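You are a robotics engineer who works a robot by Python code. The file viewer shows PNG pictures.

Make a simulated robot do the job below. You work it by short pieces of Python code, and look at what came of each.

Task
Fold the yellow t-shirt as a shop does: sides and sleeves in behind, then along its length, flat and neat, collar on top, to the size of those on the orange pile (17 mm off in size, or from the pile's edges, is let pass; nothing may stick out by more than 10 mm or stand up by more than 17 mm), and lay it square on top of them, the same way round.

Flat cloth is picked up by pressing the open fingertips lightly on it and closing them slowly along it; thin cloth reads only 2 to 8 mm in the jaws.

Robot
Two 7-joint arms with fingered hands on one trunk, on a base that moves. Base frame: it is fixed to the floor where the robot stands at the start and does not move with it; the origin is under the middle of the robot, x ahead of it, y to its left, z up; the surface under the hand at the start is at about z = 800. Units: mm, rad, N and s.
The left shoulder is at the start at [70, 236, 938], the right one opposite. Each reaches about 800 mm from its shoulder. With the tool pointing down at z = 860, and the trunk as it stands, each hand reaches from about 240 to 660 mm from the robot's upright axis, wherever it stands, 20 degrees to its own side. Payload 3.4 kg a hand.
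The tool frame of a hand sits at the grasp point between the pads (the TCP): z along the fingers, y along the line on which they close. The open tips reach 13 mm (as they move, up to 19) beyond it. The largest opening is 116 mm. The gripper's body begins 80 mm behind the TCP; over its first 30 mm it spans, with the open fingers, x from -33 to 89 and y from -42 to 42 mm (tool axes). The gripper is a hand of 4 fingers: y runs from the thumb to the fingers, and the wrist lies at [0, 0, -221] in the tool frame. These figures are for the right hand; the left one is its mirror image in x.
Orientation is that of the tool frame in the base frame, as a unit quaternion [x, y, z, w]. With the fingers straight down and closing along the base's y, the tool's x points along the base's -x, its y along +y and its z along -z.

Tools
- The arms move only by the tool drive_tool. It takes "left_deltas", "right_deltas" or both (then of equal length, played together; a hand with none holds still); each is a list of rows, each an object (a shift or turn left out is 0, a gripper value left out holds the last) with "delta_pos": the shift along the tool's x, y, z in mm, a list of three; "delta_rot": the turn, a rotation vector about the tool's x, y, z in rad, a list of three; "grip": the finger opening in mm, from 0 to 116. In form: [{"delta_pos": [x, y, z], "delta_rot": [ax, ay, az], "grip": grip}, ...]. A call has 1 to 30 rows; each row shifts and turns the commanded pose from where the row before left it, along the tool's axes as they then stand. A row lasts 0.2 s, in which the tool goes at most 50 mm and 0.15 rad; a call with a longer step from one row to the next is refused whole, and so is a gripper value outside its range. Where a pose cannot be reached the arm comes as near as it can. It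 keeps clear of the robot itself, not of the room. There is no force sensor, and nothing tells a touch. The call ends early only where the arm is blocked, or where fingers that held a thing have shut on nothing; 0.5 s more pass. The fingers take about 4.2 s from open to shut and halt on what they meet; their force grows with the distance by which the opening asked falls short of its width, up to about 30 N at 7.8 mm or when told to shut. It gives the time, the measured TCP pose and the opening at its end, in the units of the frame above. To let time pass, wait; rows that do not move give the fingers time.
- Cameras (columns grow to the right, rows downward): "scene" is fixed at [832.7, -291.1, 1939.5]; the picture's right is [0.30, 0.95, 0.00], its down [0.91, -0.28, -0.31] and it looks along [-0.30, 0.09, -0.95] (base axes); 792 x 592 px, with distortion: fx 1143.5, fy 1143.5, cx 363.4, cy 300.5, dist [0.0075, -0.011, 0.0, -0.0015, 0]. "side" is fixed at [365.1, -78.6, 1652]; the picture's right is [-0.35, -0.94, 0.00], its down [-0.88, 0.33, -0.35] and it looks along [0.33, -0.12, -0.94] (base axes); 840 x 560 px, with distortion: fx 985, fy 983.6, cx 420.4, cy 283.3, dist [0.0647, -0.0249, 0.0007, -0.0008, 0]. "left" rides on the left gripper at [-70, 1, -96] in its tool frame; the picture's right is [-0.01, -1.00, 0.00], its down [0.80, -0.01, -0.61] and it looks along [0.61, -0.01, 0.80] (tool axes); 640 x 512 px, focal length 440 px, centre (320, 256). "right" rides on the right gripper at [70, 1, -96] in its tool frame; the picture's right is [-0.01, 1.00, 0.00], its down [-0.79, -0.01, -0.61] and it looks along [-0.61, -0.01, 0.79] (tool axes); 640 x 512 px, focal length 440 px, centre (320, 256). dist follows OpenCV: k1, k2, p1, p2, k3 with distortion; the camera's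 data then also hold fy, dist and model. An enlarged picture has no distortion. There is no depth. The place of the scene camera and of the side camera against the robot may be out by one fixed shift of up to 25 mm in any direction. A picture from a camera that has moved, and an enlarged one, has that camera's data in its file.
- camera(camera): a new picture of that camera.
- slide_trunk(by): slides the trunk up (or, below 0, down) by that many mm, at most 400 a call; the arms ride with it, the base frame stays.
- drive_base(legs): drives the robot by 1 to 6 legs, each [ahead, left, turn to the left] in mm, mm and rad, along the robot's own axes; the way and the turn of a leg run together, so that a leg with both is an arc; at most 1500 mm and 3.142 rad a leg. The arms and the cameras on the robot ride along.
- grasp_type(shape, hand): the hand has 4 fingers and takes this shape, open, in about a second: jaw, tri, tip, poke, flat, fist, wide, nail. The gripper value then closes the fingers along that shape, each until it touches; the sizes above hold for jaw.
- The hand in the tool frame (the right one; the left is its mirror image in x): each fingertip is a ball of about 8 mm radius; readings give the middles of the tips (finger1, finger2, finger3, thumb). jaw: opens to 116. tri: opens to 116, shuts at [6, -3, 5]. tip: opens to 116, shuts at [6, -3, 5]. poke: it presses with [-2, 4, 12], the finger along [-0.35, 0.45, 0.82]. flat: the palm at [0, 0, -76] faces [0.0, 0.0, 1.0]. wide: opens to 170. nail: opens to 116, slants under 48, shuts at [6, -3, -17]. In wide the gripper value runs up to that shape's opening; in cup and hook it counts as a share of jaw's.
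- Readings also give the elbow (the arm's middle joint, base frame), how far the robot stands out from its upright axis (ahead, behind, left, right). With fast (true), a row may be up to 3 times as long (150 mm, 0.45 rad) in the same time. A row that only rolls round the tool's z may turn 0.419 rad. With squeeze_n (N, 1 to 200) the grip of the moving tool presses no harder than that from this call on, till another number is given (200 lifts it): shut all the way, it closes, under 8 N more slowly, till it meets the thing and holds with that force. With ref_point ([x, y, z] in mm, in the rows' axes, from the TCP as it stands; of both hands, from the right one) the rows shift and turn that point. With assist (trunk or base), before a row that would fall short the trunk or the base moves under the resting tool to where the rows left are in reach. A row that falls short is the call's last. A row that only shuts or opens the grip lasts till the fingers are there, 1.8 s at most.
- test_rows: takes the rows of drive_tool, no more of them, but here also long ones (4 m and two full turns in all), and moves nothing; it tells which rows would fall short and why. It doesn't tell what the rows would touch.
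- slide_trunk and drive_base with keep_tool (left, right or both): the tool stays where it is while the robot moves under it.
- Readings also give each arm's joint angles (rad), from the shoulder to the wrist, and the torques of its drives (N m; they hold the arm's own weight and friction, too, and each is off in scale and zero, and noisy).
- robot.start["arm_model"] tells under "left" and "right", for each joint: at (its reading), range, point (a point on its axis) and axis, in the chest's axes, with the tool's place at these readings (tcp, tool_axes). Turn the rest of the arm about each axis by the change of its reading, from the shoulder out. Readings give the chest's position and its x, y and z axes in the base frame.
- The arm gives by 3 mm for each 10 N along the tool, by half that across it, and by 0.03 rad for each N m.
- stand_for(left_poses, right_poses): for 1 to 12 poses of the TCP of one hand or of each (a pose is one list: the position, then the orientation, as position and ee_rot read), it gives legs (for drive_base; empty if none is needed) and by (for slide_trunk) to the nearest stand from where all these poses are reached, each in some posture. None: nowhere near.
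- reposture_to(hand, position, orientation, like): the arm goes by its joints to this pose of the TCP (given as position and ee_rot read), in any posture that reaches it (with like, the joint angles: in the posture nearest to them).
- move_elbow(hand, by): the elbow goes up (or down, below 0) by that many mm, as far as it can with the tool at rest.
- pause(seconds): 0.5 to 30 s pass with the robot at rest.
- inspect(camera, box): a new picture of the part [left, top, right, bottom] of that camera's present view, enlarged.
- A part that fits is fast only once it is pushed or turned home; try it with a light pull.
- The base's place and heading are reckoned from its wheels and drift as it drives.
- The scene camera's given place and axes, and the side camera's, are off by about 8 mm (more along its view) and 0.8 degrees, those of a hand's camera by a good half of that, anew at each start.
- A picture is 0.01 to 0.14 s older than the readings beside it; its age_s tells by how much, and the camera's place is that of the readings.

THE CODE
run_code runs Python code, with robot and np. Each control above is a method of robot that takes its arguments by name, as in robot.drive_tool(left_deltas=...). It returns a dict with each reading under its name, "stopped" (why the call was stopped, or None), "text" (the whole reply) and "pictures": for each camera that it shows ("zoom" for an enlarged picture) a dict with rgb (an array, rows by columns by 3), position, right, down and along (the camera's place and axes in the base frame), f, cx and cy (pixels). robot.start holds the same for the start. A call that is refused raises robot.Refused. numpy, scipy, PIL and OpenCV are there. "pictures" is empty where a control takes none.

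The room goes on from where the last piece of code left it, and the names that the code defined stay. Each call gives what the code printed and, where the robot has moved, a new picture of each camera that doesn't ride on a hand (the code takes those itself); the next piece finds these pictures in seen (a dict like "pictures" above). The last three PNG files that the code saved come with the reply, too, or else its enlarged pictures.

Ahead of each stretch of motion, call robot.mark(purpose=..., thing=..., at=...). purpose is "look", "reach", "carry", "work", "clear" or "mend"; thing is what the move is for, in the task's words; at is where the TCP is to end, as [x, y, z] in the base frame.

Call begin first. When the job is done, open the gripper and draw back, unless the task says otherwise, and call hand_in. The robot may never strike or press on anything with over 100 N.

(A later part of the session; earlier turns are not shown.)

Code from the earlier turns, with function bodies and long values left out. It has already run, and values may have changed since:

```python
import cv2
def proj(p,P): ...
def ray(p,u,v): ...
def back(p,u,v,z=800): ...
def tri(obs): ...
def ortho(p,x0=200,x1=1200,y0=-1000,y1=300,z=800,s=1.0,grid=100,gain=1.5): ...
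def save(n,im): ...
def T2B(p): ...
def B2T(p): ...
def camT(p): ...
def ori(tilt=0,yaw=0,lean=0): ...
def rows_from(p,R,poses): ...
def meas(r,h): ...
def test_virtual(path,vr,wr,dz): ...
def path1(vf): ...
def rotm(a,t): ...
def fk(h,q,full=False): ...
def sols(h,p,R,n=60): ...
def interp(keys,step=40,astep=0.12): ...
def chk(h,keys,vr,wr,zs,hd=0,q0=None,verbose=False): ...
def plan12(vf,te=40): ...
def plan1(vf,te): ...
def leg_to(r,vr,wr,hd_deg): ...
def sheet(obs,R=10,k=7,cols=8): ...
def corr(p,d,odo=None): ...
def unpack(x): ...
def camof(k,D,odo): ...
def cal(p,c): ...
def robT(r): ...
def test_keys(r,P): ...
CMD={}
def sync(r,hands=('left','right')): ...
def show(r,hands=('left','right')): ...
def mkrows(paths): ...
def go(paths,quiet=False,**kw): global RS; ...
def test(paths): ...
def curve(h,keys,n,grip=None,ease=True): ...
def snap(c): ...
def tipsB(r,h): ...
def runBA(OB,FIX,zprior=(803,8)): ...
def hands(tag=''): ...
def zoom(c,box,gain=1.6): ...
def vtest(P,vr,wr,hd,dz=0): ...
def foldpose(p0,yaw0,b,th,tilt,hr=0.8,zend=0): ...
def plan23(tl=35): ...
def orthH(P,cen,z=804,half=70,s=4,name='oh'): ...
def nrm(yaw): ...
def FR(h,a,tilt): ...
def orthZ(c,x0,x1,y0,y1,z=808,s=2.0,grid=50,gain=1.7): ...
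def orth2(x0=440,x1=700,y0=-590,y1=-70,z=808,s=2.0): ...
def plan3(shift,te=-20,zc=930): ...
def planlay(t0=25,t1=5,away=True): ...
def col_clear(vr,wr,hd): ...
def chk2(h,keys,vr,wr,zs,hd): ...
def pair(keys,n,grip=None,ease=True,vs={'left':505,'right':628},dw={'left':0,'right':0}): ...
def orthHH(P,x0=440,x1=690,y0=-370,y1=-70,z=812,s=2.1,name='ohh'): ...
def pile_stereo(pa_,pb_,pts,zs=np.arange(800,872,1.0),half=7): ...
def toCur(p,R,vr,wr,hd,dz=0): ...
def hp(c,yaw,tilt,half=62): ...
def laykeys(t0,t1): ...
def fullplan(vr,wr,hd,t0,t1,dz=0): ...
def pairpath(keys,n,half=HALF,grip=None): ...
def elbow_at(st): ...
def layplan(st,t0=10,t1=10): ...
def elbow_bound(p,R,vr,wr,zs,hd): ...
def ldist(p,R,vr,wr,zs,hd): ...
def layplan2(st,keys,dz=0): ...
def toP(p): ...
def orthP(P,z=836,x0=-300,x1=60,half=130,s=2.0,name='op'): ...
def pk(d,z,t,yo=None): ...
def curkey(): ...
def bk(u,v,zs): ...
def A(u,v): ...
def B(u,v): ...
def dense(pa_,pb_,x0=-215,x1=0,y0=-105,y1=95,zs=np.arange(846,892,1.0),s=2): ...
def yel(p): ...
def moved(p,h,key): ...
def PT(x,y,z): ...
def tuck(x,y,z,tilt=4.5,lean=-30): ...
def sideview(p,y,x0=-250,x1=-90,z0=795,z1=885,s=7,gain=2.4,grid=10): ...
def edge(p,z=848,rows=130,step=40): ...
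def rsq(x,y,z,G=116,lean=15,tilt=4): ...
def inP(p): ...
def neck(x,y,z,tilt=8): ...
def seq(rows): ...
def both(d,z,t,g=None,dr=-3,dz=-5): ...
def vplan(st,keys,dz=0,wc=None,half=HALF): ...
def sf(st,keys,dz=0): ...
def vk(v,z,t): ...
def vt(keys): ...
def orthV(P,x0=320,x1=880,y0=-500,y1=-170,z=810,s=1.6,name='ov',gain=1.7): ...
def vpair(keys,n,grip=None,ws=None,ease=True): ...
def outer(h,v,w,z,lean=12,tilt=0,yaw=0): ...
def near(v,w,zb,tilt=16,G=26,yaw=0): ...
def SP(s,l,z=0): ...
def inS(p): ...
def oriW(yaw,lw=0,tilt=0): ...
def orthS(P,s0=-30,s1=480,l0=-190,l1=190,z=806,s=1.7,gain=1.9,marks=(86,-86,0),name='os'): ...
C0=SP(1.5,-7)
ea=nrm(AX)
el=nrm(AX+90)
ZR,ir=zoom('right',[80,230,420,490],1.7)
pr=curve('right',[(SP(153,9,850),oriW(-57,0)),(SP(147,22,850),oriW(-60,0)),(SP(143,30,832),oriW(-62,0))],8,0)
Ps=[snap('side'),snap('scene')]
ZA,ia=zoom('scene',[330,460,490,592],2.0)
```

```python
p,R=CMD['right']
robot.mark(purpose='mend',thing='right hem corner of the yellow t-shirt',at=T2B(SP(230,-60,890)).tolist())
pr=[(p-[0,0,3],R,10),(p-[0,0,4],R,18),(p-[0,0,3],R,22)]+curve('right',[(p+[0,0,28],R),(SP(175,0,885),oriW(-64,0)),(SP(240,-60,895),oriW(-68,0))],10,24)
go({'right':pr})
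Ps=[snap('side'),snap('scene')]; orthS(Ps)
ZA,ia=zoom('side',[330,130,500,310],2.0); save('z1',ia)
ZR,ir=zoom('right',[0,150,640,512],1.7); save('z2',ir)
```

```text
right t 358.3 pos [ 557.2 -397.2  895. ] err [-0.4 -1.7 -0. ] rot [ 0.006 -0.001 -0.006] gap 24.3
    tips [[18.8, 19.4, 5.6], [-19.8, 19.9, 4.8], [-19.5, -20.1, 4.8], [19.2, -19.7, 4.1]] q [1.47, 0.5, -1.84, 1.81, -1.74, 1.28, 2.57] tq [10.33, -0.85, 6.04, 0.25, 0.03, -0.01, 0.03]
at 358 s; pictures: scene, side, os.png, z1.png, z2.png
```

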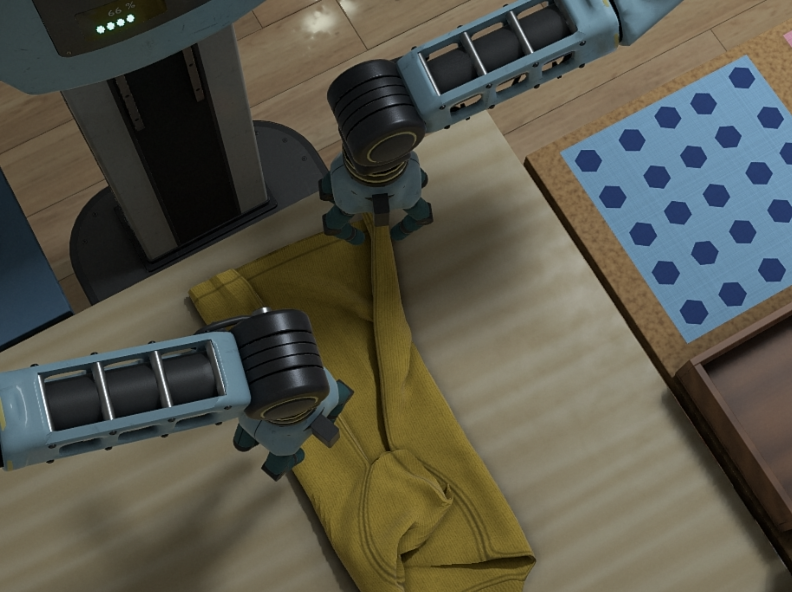

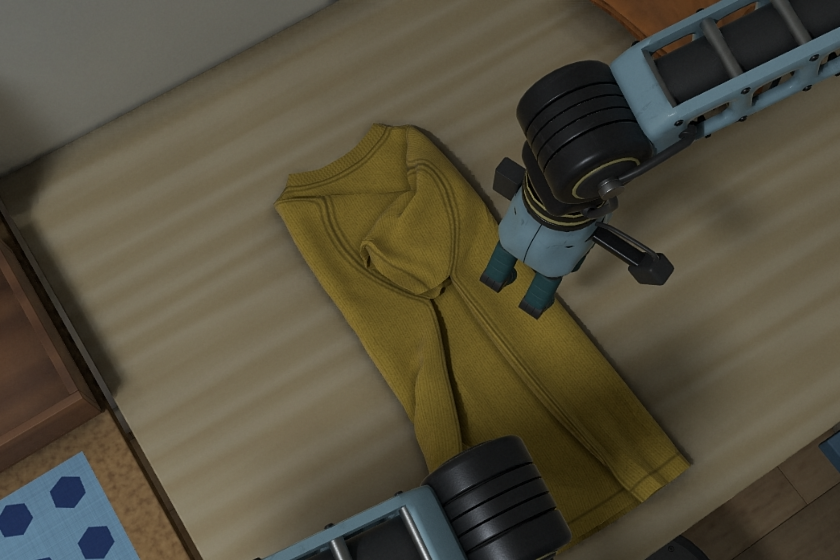

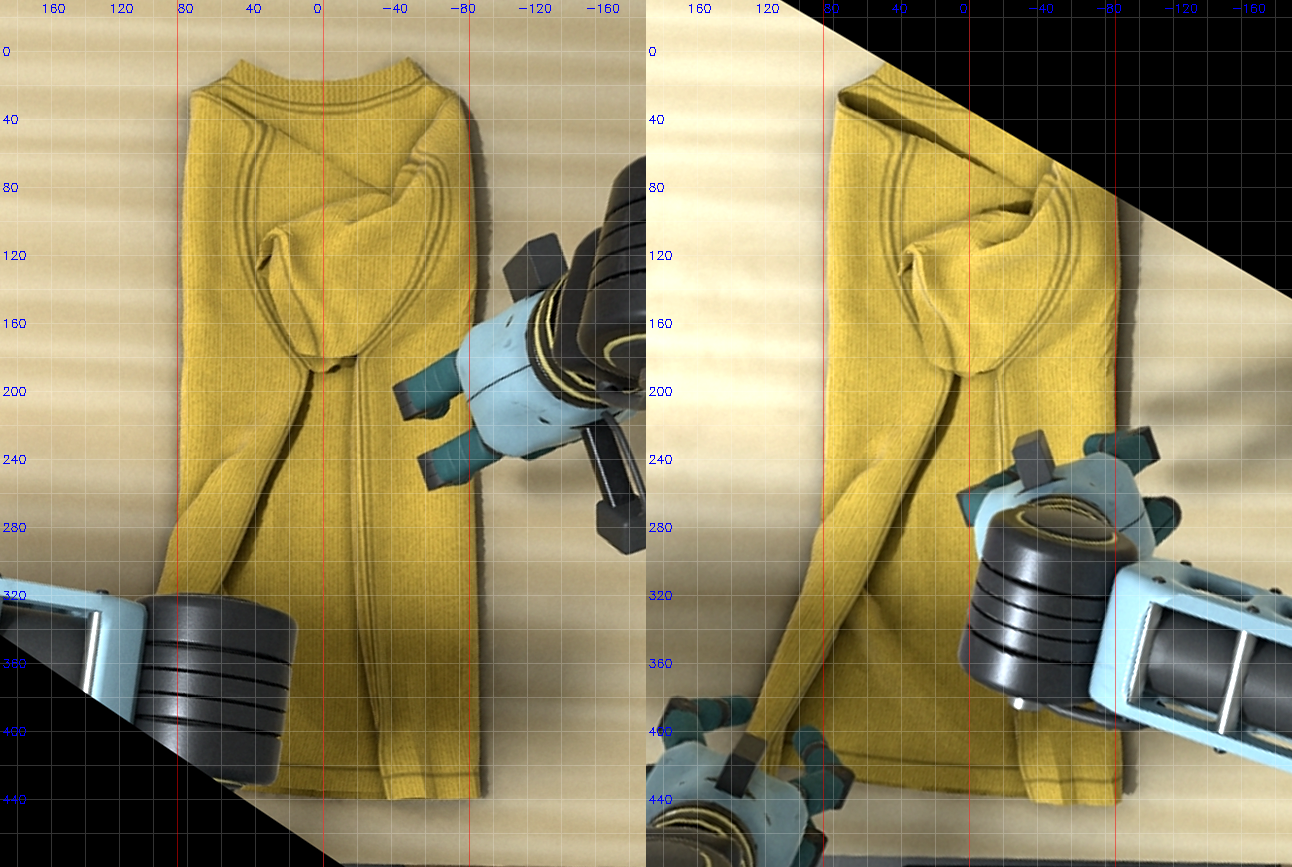

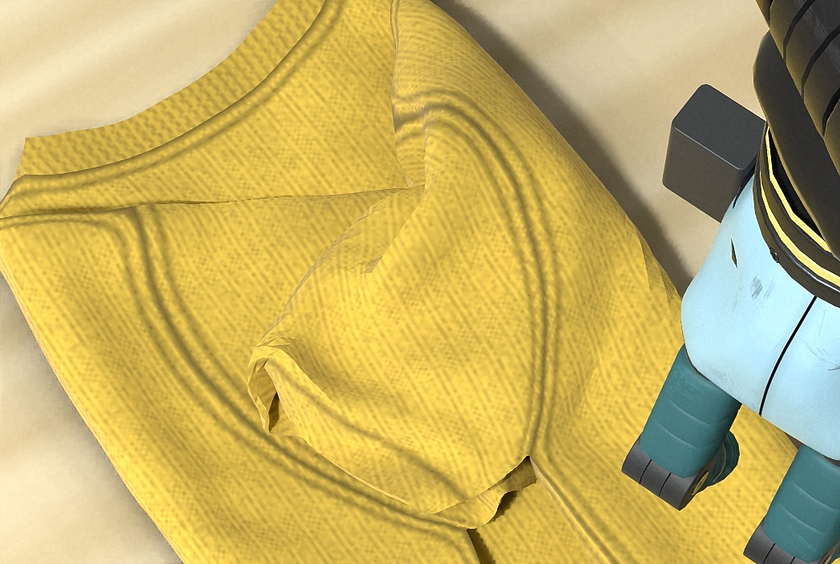

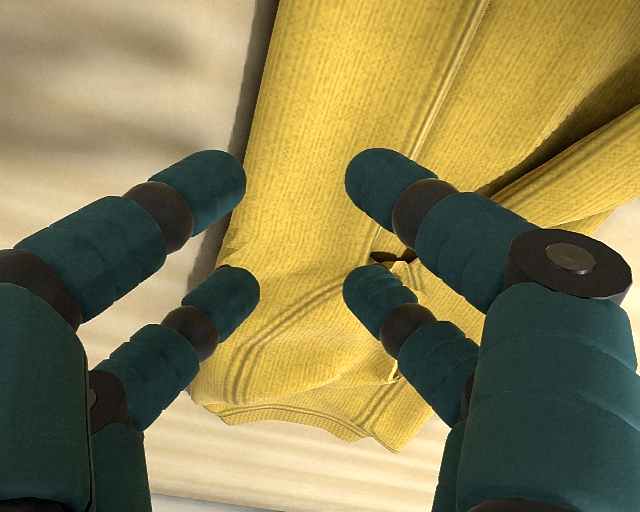

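```python
from scipy import ndimage as ndi
def sweep(Pa,Pb,s0,s1,l0,l1,zs,s=2.0,win=9,name='hm',vmax=840):
    S,L=np.meshgrid(np.arange(s0,s1,1/s),np.arange(l1,l0,-1/s),indexing='ij'); B=C0-S[...,None]*ea+L[...,None]*el
    sc=[];ims=[]
    for z in zs:
        g=[]
        for p in (Pa,Pb):
            uv=np.nan_to_num(proj(p,B+[0,0,z]),nan=-10).astype(np.float32); im=cv2.remap(p['rgb'].astype(np.float32)[...,:2].sum(-1),uv[...,0],uv[...,1],cv2.INTER_LINEAR)
            l=np.log(im+5); g.append(ndi.gaussian_filter(l,0.6*s)-ndi.gaussian_filter(l,2.5*s))
        G=lambda a: ndi.gaussian_filter(a,win*s/2)
        sc.append(G(g[0]*g[1])/np.sqrt(G(g[0]**2)*G(g[1]**2)+1e-12))
    sc=np.array(sc); H=np.array(zs)[sc.argmax(0)]; Q=sc.max(0)
    return S,L,H,Q
ZS1,i1=zoom('side',[290,120,490,320],2.0); ZS2,i2=zoom('scene',[320,420,540,592],2.0)
S,L,H,Q=sweep(ZS1,ZS2,40,230,-100,100,np.arange(798,846,1.0))
print('     '+' '.join('%4d'%l for l in L[0,::20]))
for i in range(0,S.shape[0],20): print('%4d '%S[i,0]+' '.join('%4d'%(H[i,j]-800) if Q[i,j]>0.5 else '   .' for j in range(0,S.shape[1],20)))
save('z1',i2)
```

```text
      100   90   80   70   60   50   40   30   20   10    0  -10  -20  -30  -40  -50  -60  -70  -80  -90
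  40   -2    .   12   12   20   18   32    5    4    .    .    .    .    .    .    .    .    .    .    .
  50   -2    .   13   11   20   18   16    .    .    6    .    .    .    .    .    .    .    .    .    .
  60   -2   11   12   19   18   14   14   12    8    7    6    4    .    .    .    .    .    .    .    .
  70   -2   10   10   18   13    9    8    9    8    8    .    4    4    3    .    .    .    .    .    .
  80   -2    9    9   16    9    7    7    7    8    9    9    .    .    3    .    .    .    .    .    .
  90   -1    8    8   15    8    7    7    7    8    .    .    .    .   27    .   40   39    .    .    .
 100   -1    9    9   14    8    7    7    7    .    .    .    .    .    .    .   39   37   36   12   12
 110    0    8    9   14    8    8    7   27   27   26   29    .   41   45    .   35   35   34   12   12
 120    .    7    7   14    8    7    8   14   27   21    .    .    .    .    .   29   30   30   12   11
 130    .    9    9   14    9    7    8   14   27   21   23   24   25   26   27   28   28   29   11   11
 140    .    .    8   14   10    7    7   16    .   24   24   25   26   27   29   28   29   22   11   11
 150   41    .    .   14   10    8    7   16    .    .   25   28   29   30   29   28   28   19   11    .
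 160   41   41   40    .    .    9    7   16   19   20   24   26   29   28   27   23   19   19    .    .
 170   41   40   39   38   37    .    8    7    .   22   23   24   26   25   22   18   19    .    .    .
 180   40   39   38   37   36   35    .    .    .   23    .   24   23   24   15    .    .    .    .    .
 190   40   39   38   37   35   34   33   32    .    9    .   12   21   20    .    .    .    .    .    .
 200    .    .   37   36   35   34   33   32   30   11    5    .   19    .    .    .    .    .    .    .
 210    .    .    .   35   34   33   32   31   30   29   28    .   18    .    .    .    .    .    .    .
 220    .    .    .    .    .   32   31   30   29   28   27   26   18    .    .    .    .    .    .    .
at 358 s; pictures: z1.png
```

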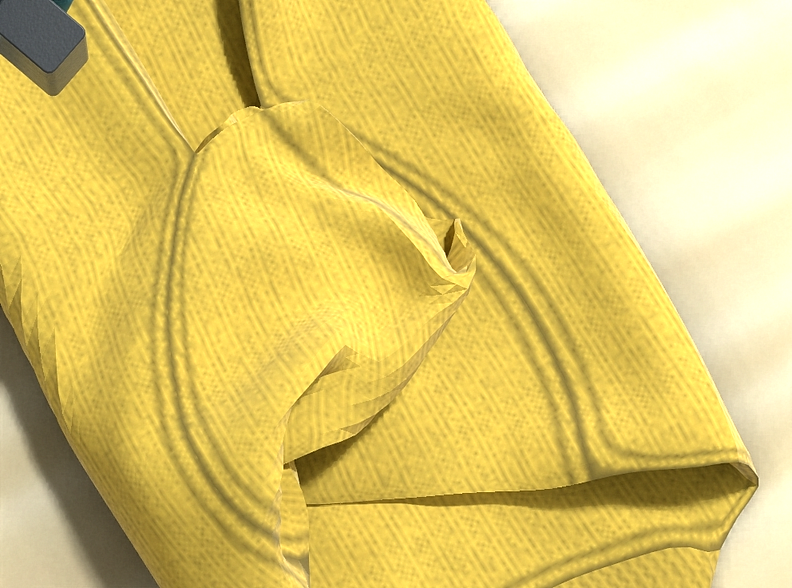

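```python
G2=SP(135.5,9,822); R2=ori(0,-78)
robot.mark(purpose='mend',thing='right cuff of the yellow t-shirt',at=T2B(G2).tolist())
pr=curve('right',[(SP(160,-3,872),ori(0,-75)),(G2+[0,0,24],R2),(G2,R2)],12,24)
go({'right':pr})
ZR,ir=zoom('right',[130,40,490,380],1.7); save('z1',ir)
ZA,ia=zoom('scene',[330,440,500,592],2.0); save('z2',ia)
```

```text
right t 361.0 pos [ 659.8 -324.   823.2] err [ 0.1 -0.9  1.2] rot [ 0.006 -0.    -0.001] gap 24.5
    tips [[18.8, 19.4, 5.6], [-19.8, 19.9, 4.8], [-19.5, -20.1, 4.8], [19.2, -19.7, 4.1]] q [1.27, 0.0, -1.79, 0.9, -1.68, 1.21, 2.34] tq [11.66, -1.79, 4.05, 0.27, -0.14, -0.18, 0.11]
at 362 s; pictures: scene, side, z1.png, z2.png
```

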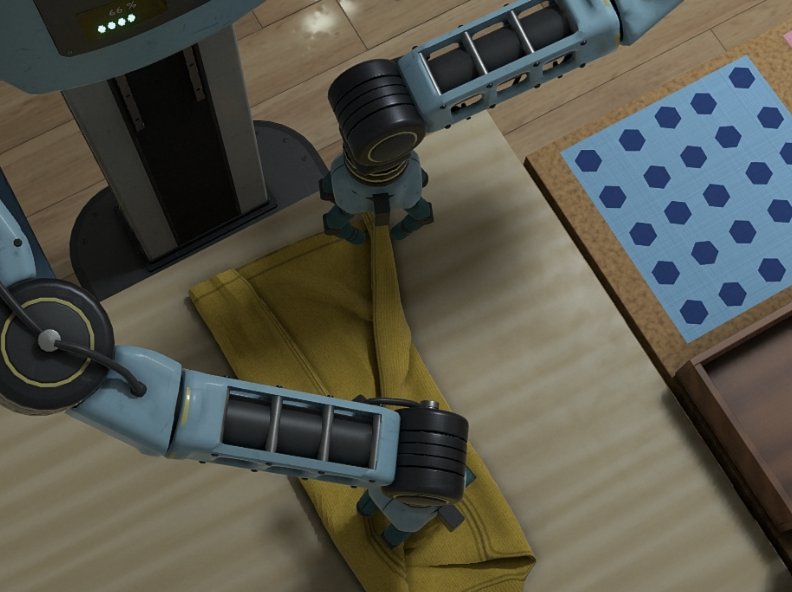

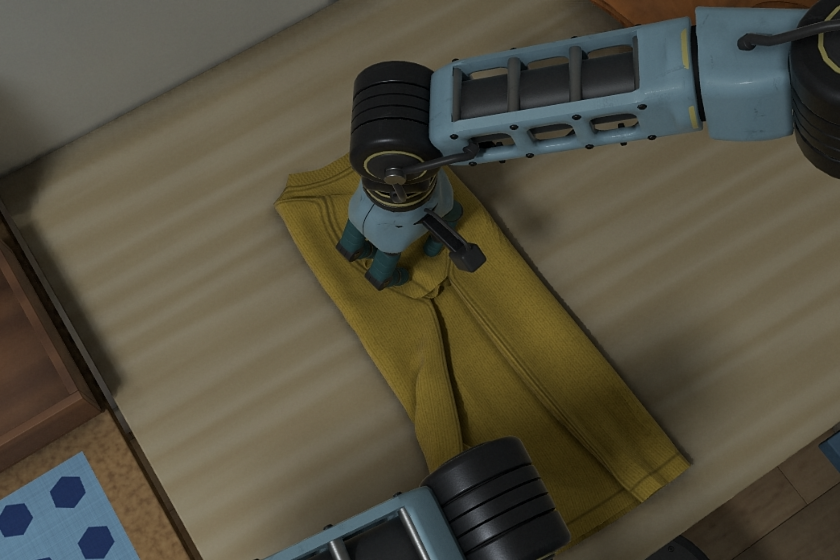

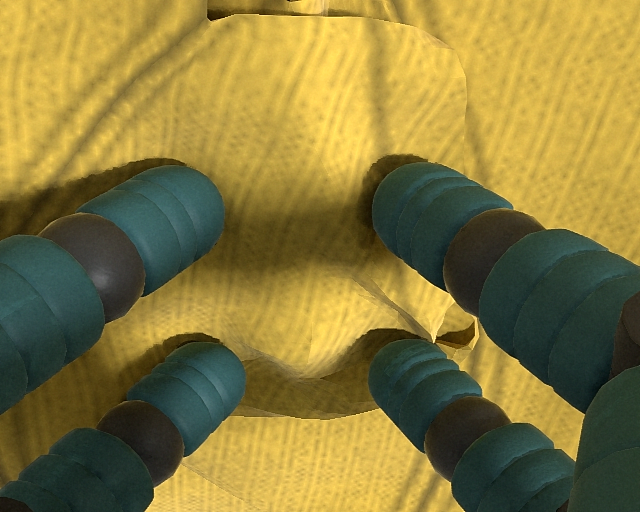

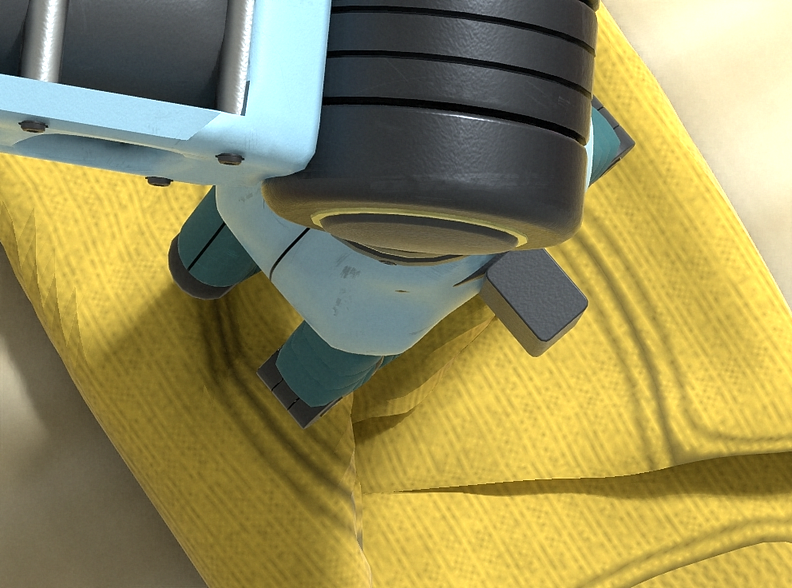

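```python
p,R=CMD['right']; p=p-[0,0,0.8]
go({'right':[(p,R,g) for g in (24,20,16,12,6,0)]+[(p,R,0)]})
ZR,ir=zoom('right',[130,40,490,380],1.7); save('z1',ir)
pr=curve('right',[(SP(136,12,836),ori(0,-77)),(SP(137,22,840),ori(0,-69)),(SP(138,31,828),ori(0,-63))],8,0)
go({'right':pr})
ZR,ir=zoom('right',[60,0,560,460],1.7); save('z2',ir)
Ps=[snap('side'),snap('scene')]; orthS(Ps,s1=300,s=2.0,l0=-150,l1=150)
```

```text
right t 363.3 pos [ 660.5 -324.2  821.7] err [ 0.8 -1.2  0.5] rot [ 0.006 -0.    -0.001] gap 14.1
    tips [[19.3, 6.3, 0.8], [-19.2, 6.8, 2.1], [-18.4, -8.1, 2.5], [19.3, -10.4, 2.5]] q [1.27, 0.0, -1.8, 0.89, -1.68, 1.2, 2.34] tq [12.16, -1.87, 4.62, 0.06, -0.05, -0.16, 0.08]
right t 366.1 pos [ 657.1 -302.5  828.2] err [ 0.6 -1.4  0.2] rot [ 0.003 -0.008 -0.007] gap 13.8
    tips [[19.3, 6.3, 0.8], [-19.2, 6.8, 2.1], [-18.7, -6.6, 1.3], [19.3, -10.4, 2.5]] q [1.27, -0.06, -1.8, 0.85, -1.68, 1.22, 2.1] tq [12.57, -1.47, 4.32, 0.07, -0.09, -0.08, 0.11]
at 367 s; pictures: scene, side, z1.png, z2.png, os.png
```

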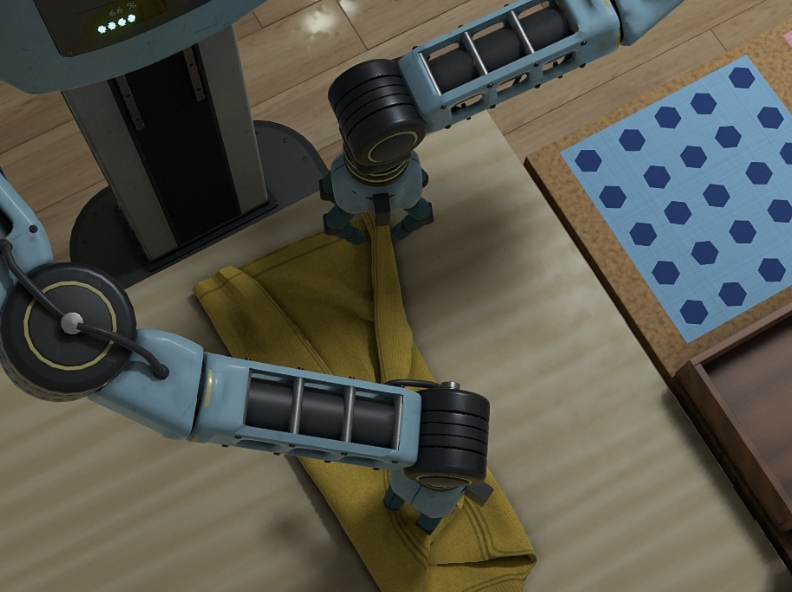

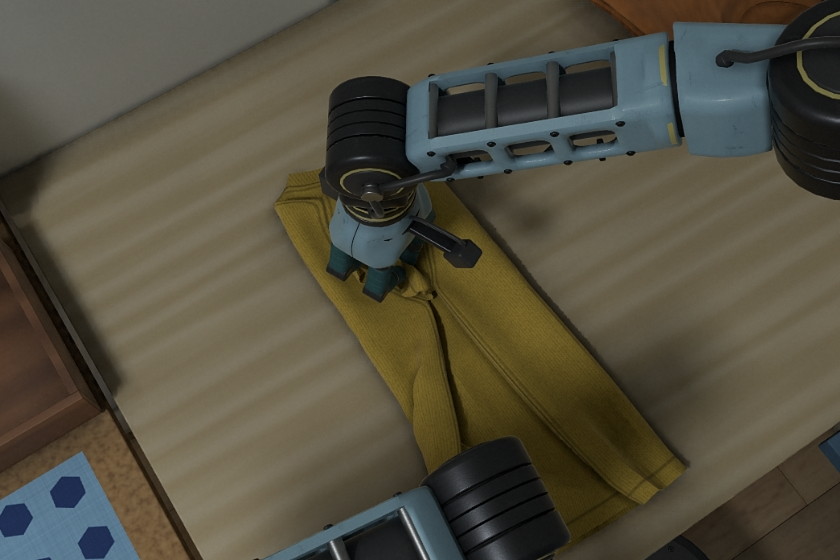

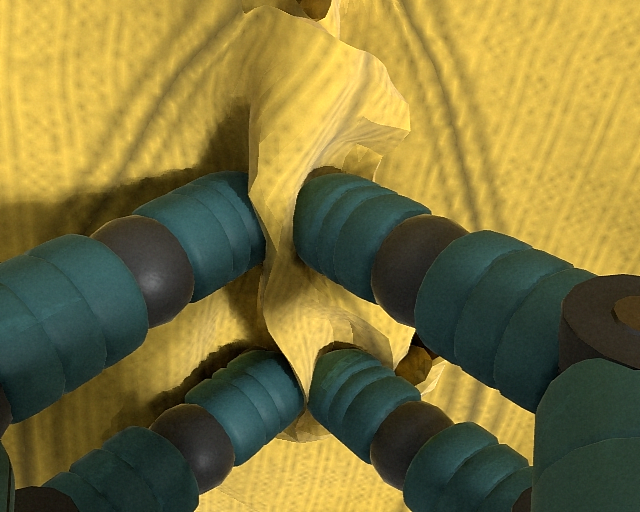

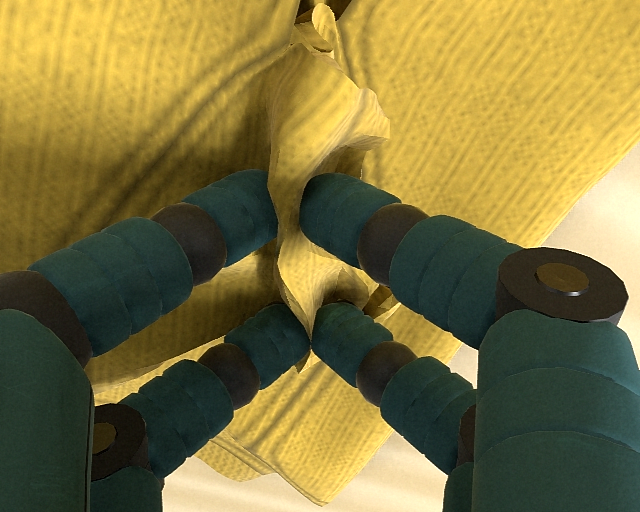

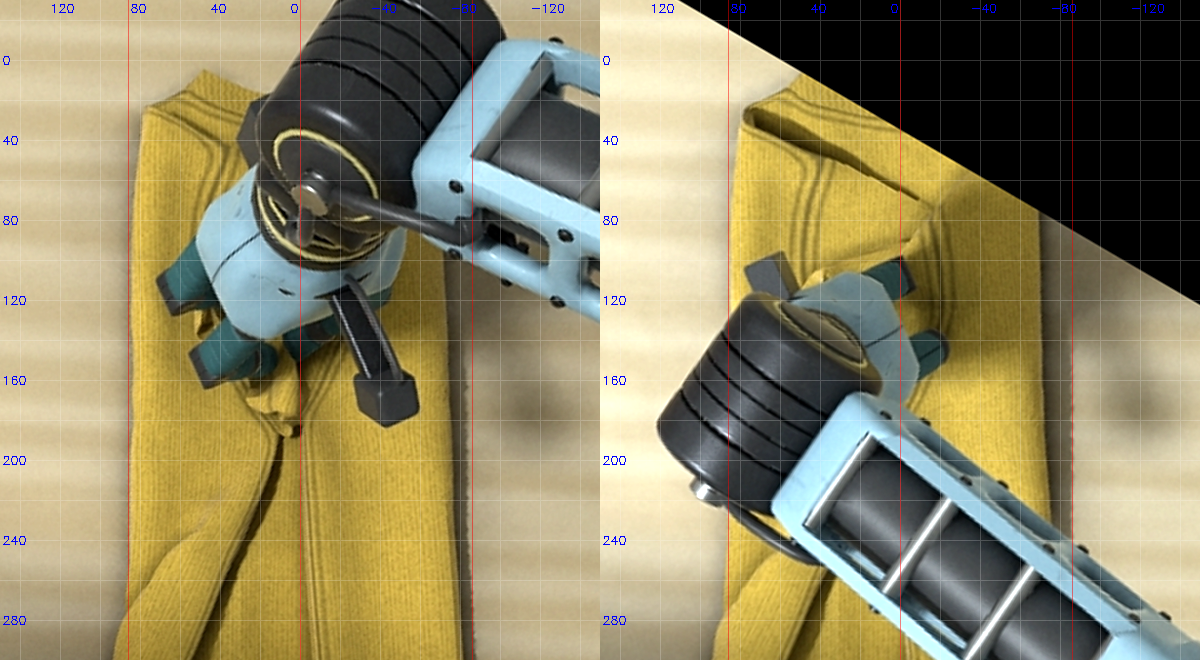

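```python
def flapR(phi,ang=25):
    a=ea*np.cos(np.radians(ang))+np.sin(np.radians(ang))*(el*np.cos(np.radians(phi))+np.array([0,0,1.])*np.sin(np.radians(phi)))
    z=np.array([0,0,-1.]); z=z-a*(z@a); z/=np.linalg.norm(z); x=-a; return np.array([x,np.cross(z,x),z]).T
print(flapR(0).round(2),CMD['right'][1].round(2))
def arcP(phi,r,s): return SP(s,-86+r*np.cos(np.radians(phi)),812+r*np.sin(np.radians(phi)))
pr=curve('right',[(arcP(25,108,137),flapR(25)),(arcP(50,100,135),flapR(50)),(arcP(68,97,134),flapR(68))],8,0)
print(test({'right':pr}))
```

```text
[[-0.89 -0.45  0.  ]
 [-0.45  0.89  0.  ]
 [-0.    0.   -1.  ]] [[-0.89 -0.45  0.  ]
 [-0.45  0.89  0.  ]
 [-0.    0.   -1.  ]]
every row is in reach
at 369 s; pictures: scene, side
```

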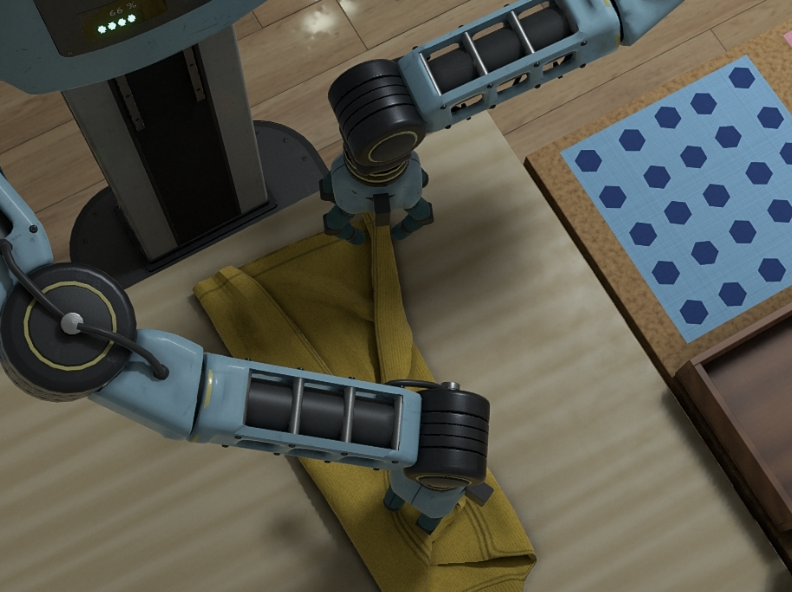

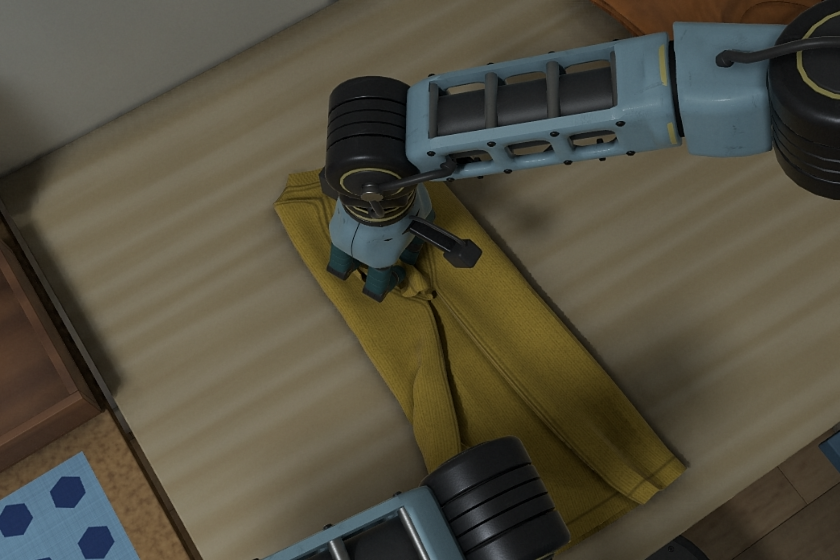

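```python
robot.mark(purpose='mend',thing='right sleeve of the yellow t-shirt',at=T2B(arcP(68,97,134)).tolist())
go({'right':pr})
ZA,ia=zoom('scene',[280,440,500,592],2.0); save('z1',ia)
ZB,ib=zoom('side',[270,100,530,320],2.0); save('z2',ib)
Ph=hands()
```

```text
right t 370.9 pos [ 662.8 -383.7  902.5] err [-0.4 -2.   0.6] rot [ 0.007 -0.003 -0.002] gap 12.2
    tips [[19.3, 6.3, 0.8], [-18.8, 5.8, 1.4], [-19.4, -6.1, 1.9], [19.3, -10.4, 2.5]] q [1.48, 0.47, -1.88, 1.72, -2.12, 1.08, 2.85] tq [11.3, 0.34, 5.13, -0.24, -0.06, 1.36, 0.27]
at 373 s; pictures: scene, side, z1.png, z2.png, hands.png
```

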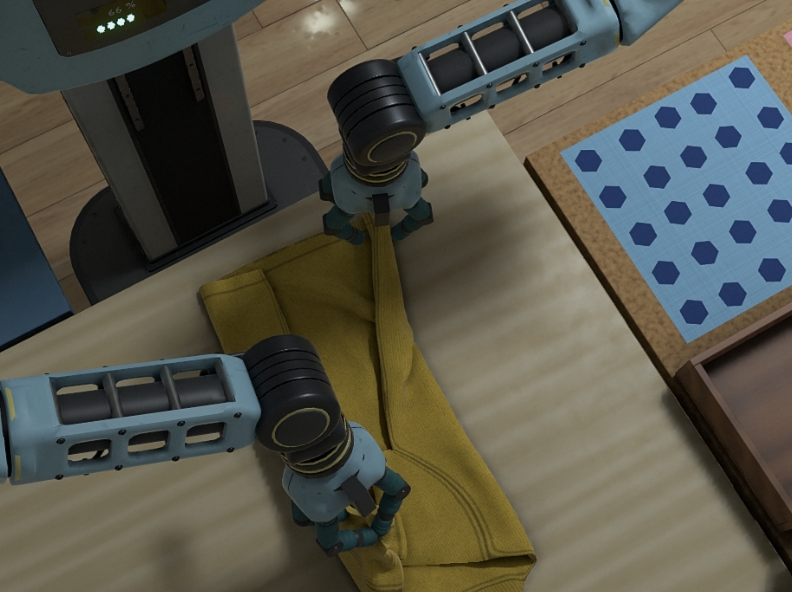

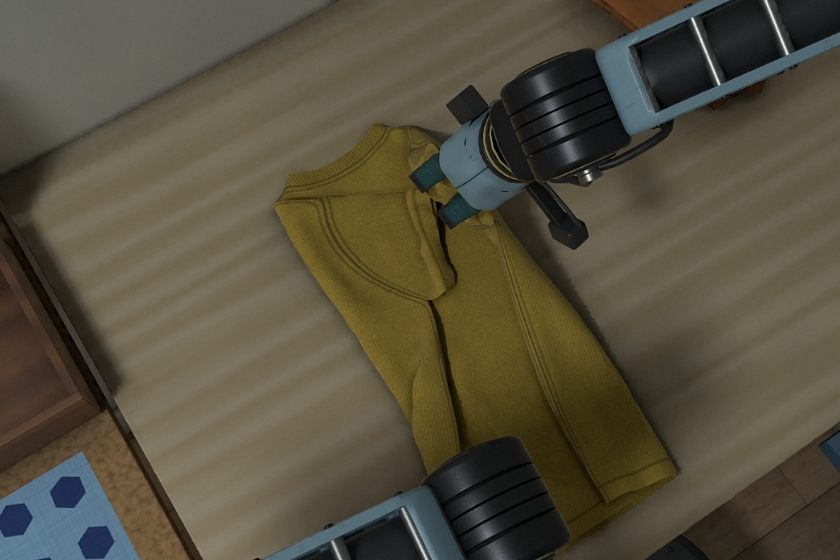

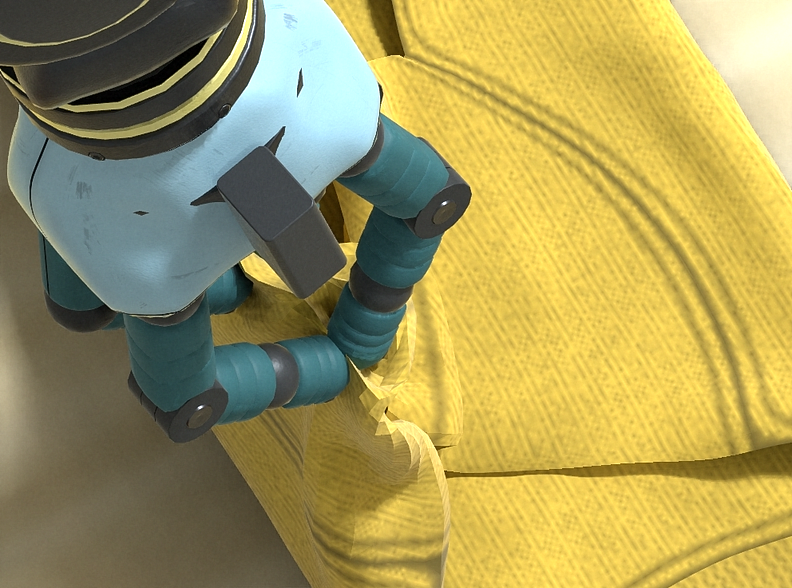

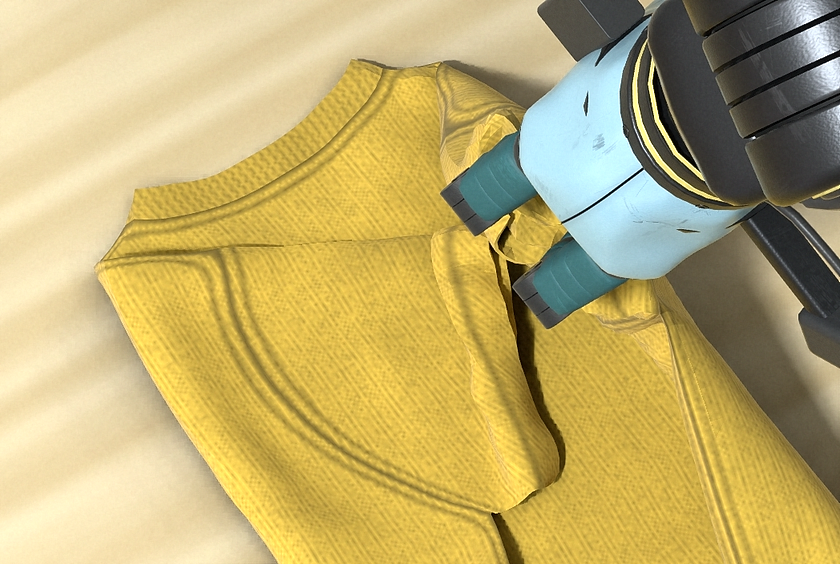

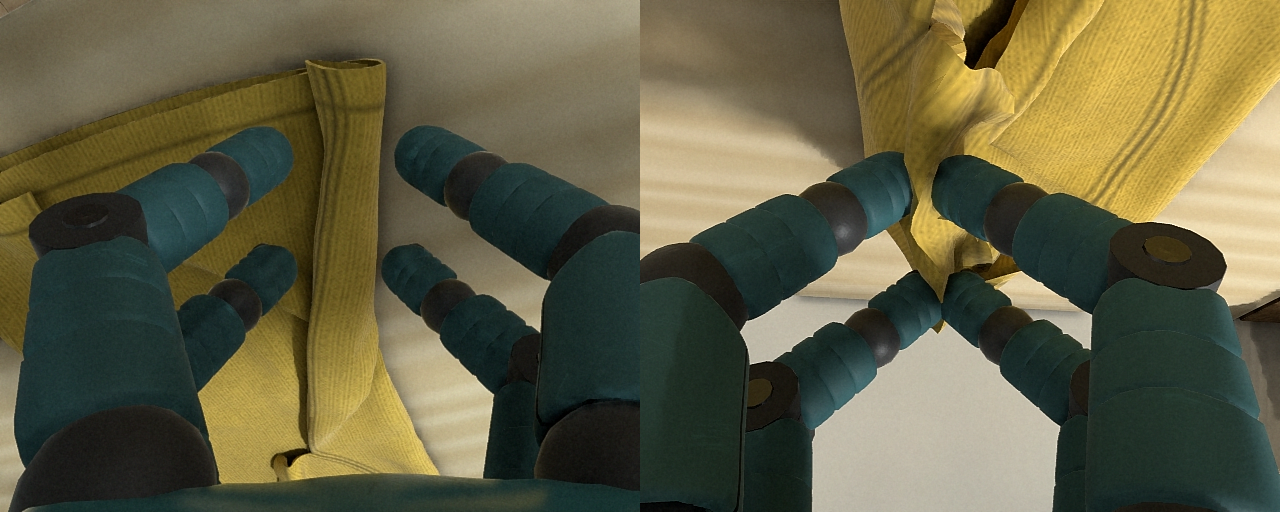

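```python
ZB,ib=zoom('side',[370,110,470,210],2.0); save('z2',ib)
ZA,ia=zoom('scene',[330,510,440,592],2.0); save('z1',ia)
print(Ps[0]['position'],Ps[1]['position'])
```

```text
[ 351.644 -157.297 1660.419] [ 772.01  -456.089 1950.27 ]
at 378 s; pictures: z2.png, z1.png
```

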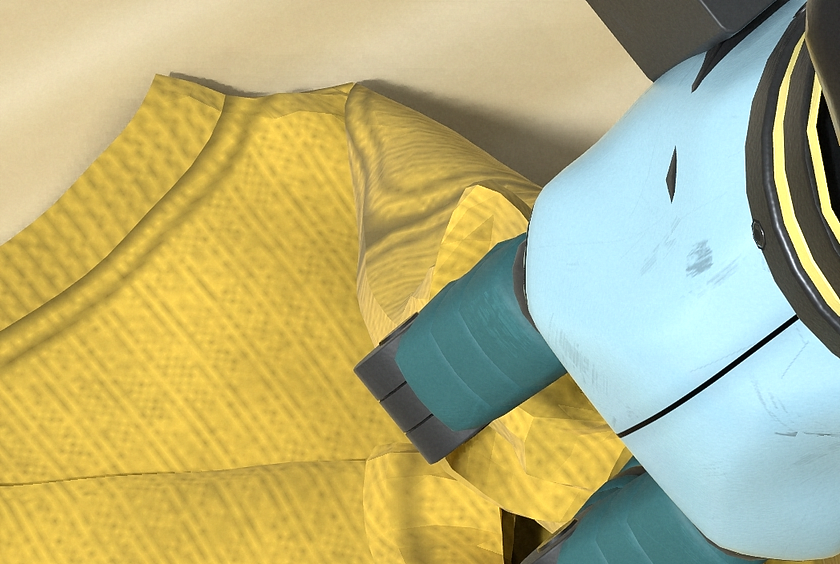

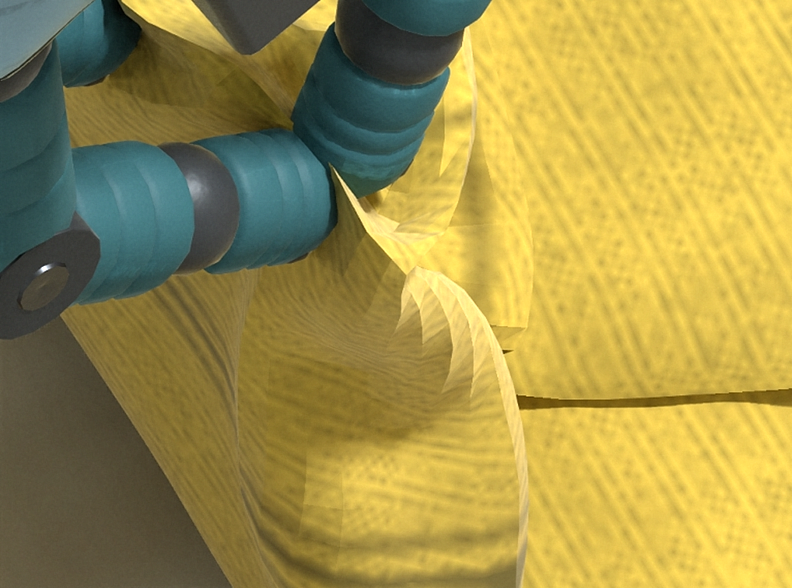

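```python
for n,o in dict(shpt=[(ZB,366,228),(ZA,520,548)],peak=[(ZB,472,186),(ZA,415,270)],lcuff=[(ZB,366,460),(ZA,528,330)]).items():
    X,e=tri(o); print(n,X.round(1),np.round(e,1),inS(X))
print(inS(back(ZB,352,83,806)))
for z in (810,820,830): print(z,inS(back(ZB,366,228,z)),inS(back(ZA,520,548,z)))
```

```text
shpt [ 729.9 -381.5  845.2] [0.2 0.2] [ 67.3 -51.7]
peak [ 696.8 -381.   910.9] [0. 0.] [100.3 -50.1]
lcuff [ 704.4 -365.1  820.6] [0.3 0.3] [ 92.3 -34.5]
[ 24.5 -77.1]
810 [ 51.4 -62.1] [ 68.4 -49.2]
820 [ 55.9 -59.2] [ 68.1 -49.9]
830 [ 60.5 -56.3] [ 67.7 -50.5]
at 378 s; pictures: none, as the robot has not moved
```

```python
Ps=[snap('side'),snap('scene')]; orthS(Ps,s1=260,s=2.4,l0=-130,l1=110,z=815)
pr=curve('right',[(arcP(95,90,134),oriW(-72,10,16)),(SP(134,-142,874),oriW(-66,24,10))],9,0); pr+=pr[-1:]*7
RL=ori(0,66)
pl=curve('left',[([480,-235,890],ori(0,67)),(SP(135,30,872),RL),(SP(120,12,838),RL)],16,24)
print(test({'right':pr,'left':pl}))
print(test({'right':pr+pr[-1:]*2,'left':pl+[(SP(121,8,820),RL,24),(SP(143,-40,820),RL,24)]}))
```

```text
every row is in reach
every row is in reach
at 379 s; pictures: scene, side, os.png
```

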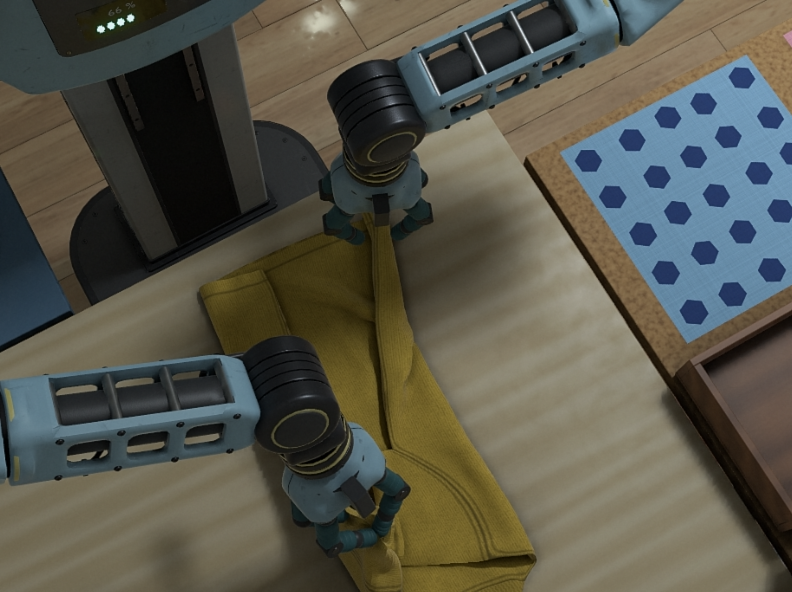

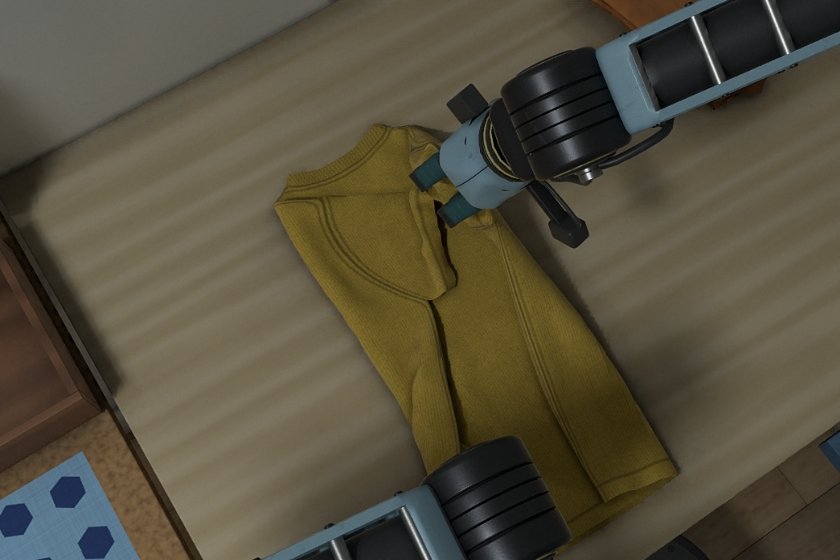

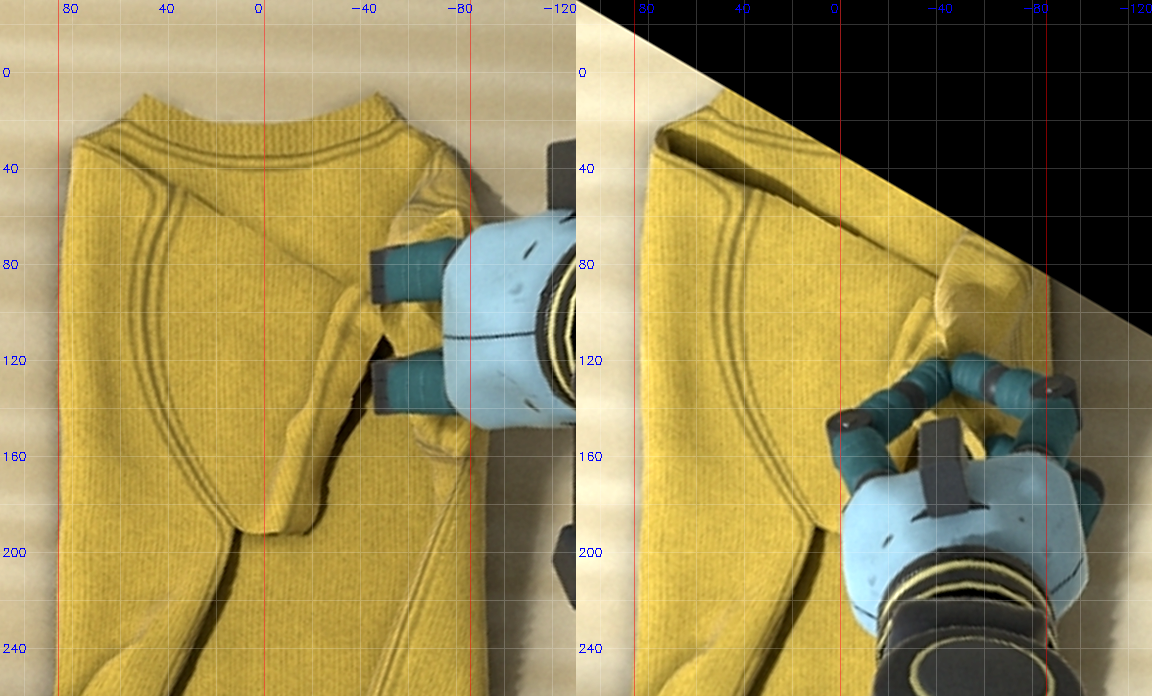

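```python
robot.mark(purpose='mend',thing='left cuff of the yellow t-shirt',at=T2B(SP(121,10,820)).tolist())
pl=curve('left',[([480,-235,890],ori(0,67)),(SP(135,32,872),RL),(SP(122,15,838),RL),(SP(122,12,821),RL)],18,24)
pr=pr+pr[-1:]*2
go({'right':pr,'left':pl})
ZL,il=zoom('left',[60,0,560,460],1.7); save('z1',il)
ZR,ir=zoom('right',[60,0,560,460],1.7); save('z2',ir)
```

```text
right t 383.4 pos [ 665.4 -474.8  874.3] err [-0.8 -0.8  0.3] rot [ 0.003 -0.002 -0.003] gap 11.0
    tips [[19.3, 6.3, 0.8], [-18.7, 5.5, 2.1], [-18.9, -5.4, 2.6], [19.3, -11.8, 3.0]] q [1.36, 0.71, -1.75, 1.51, -1.58, 1.01, 1.97] tq [11.78, -0.02, 6.01, 0.51, -0.04, -0.25, 0.09]
left t 383.4 pos [ 673.2 -319.3  822.8] err [0.1 0.3 1.8] rot [ 0.003 -0.005  0.002] gap 23.2
    tips [[-19.1, 20.2, 5.0], [19.0, 19.9, 4.7], [19.1, -19.9, 5.3], [-19.4, -20.4, 5.0]] q [1.22, 0.03, -1.67, 0.87, -1.79, 1.25, 2.02] tq [15.09, -1.32, 4.34, 1.11, -0.06, 0.13, -0.02]
at 384 s; pictures: scene, side, z1.png, z2.png
```

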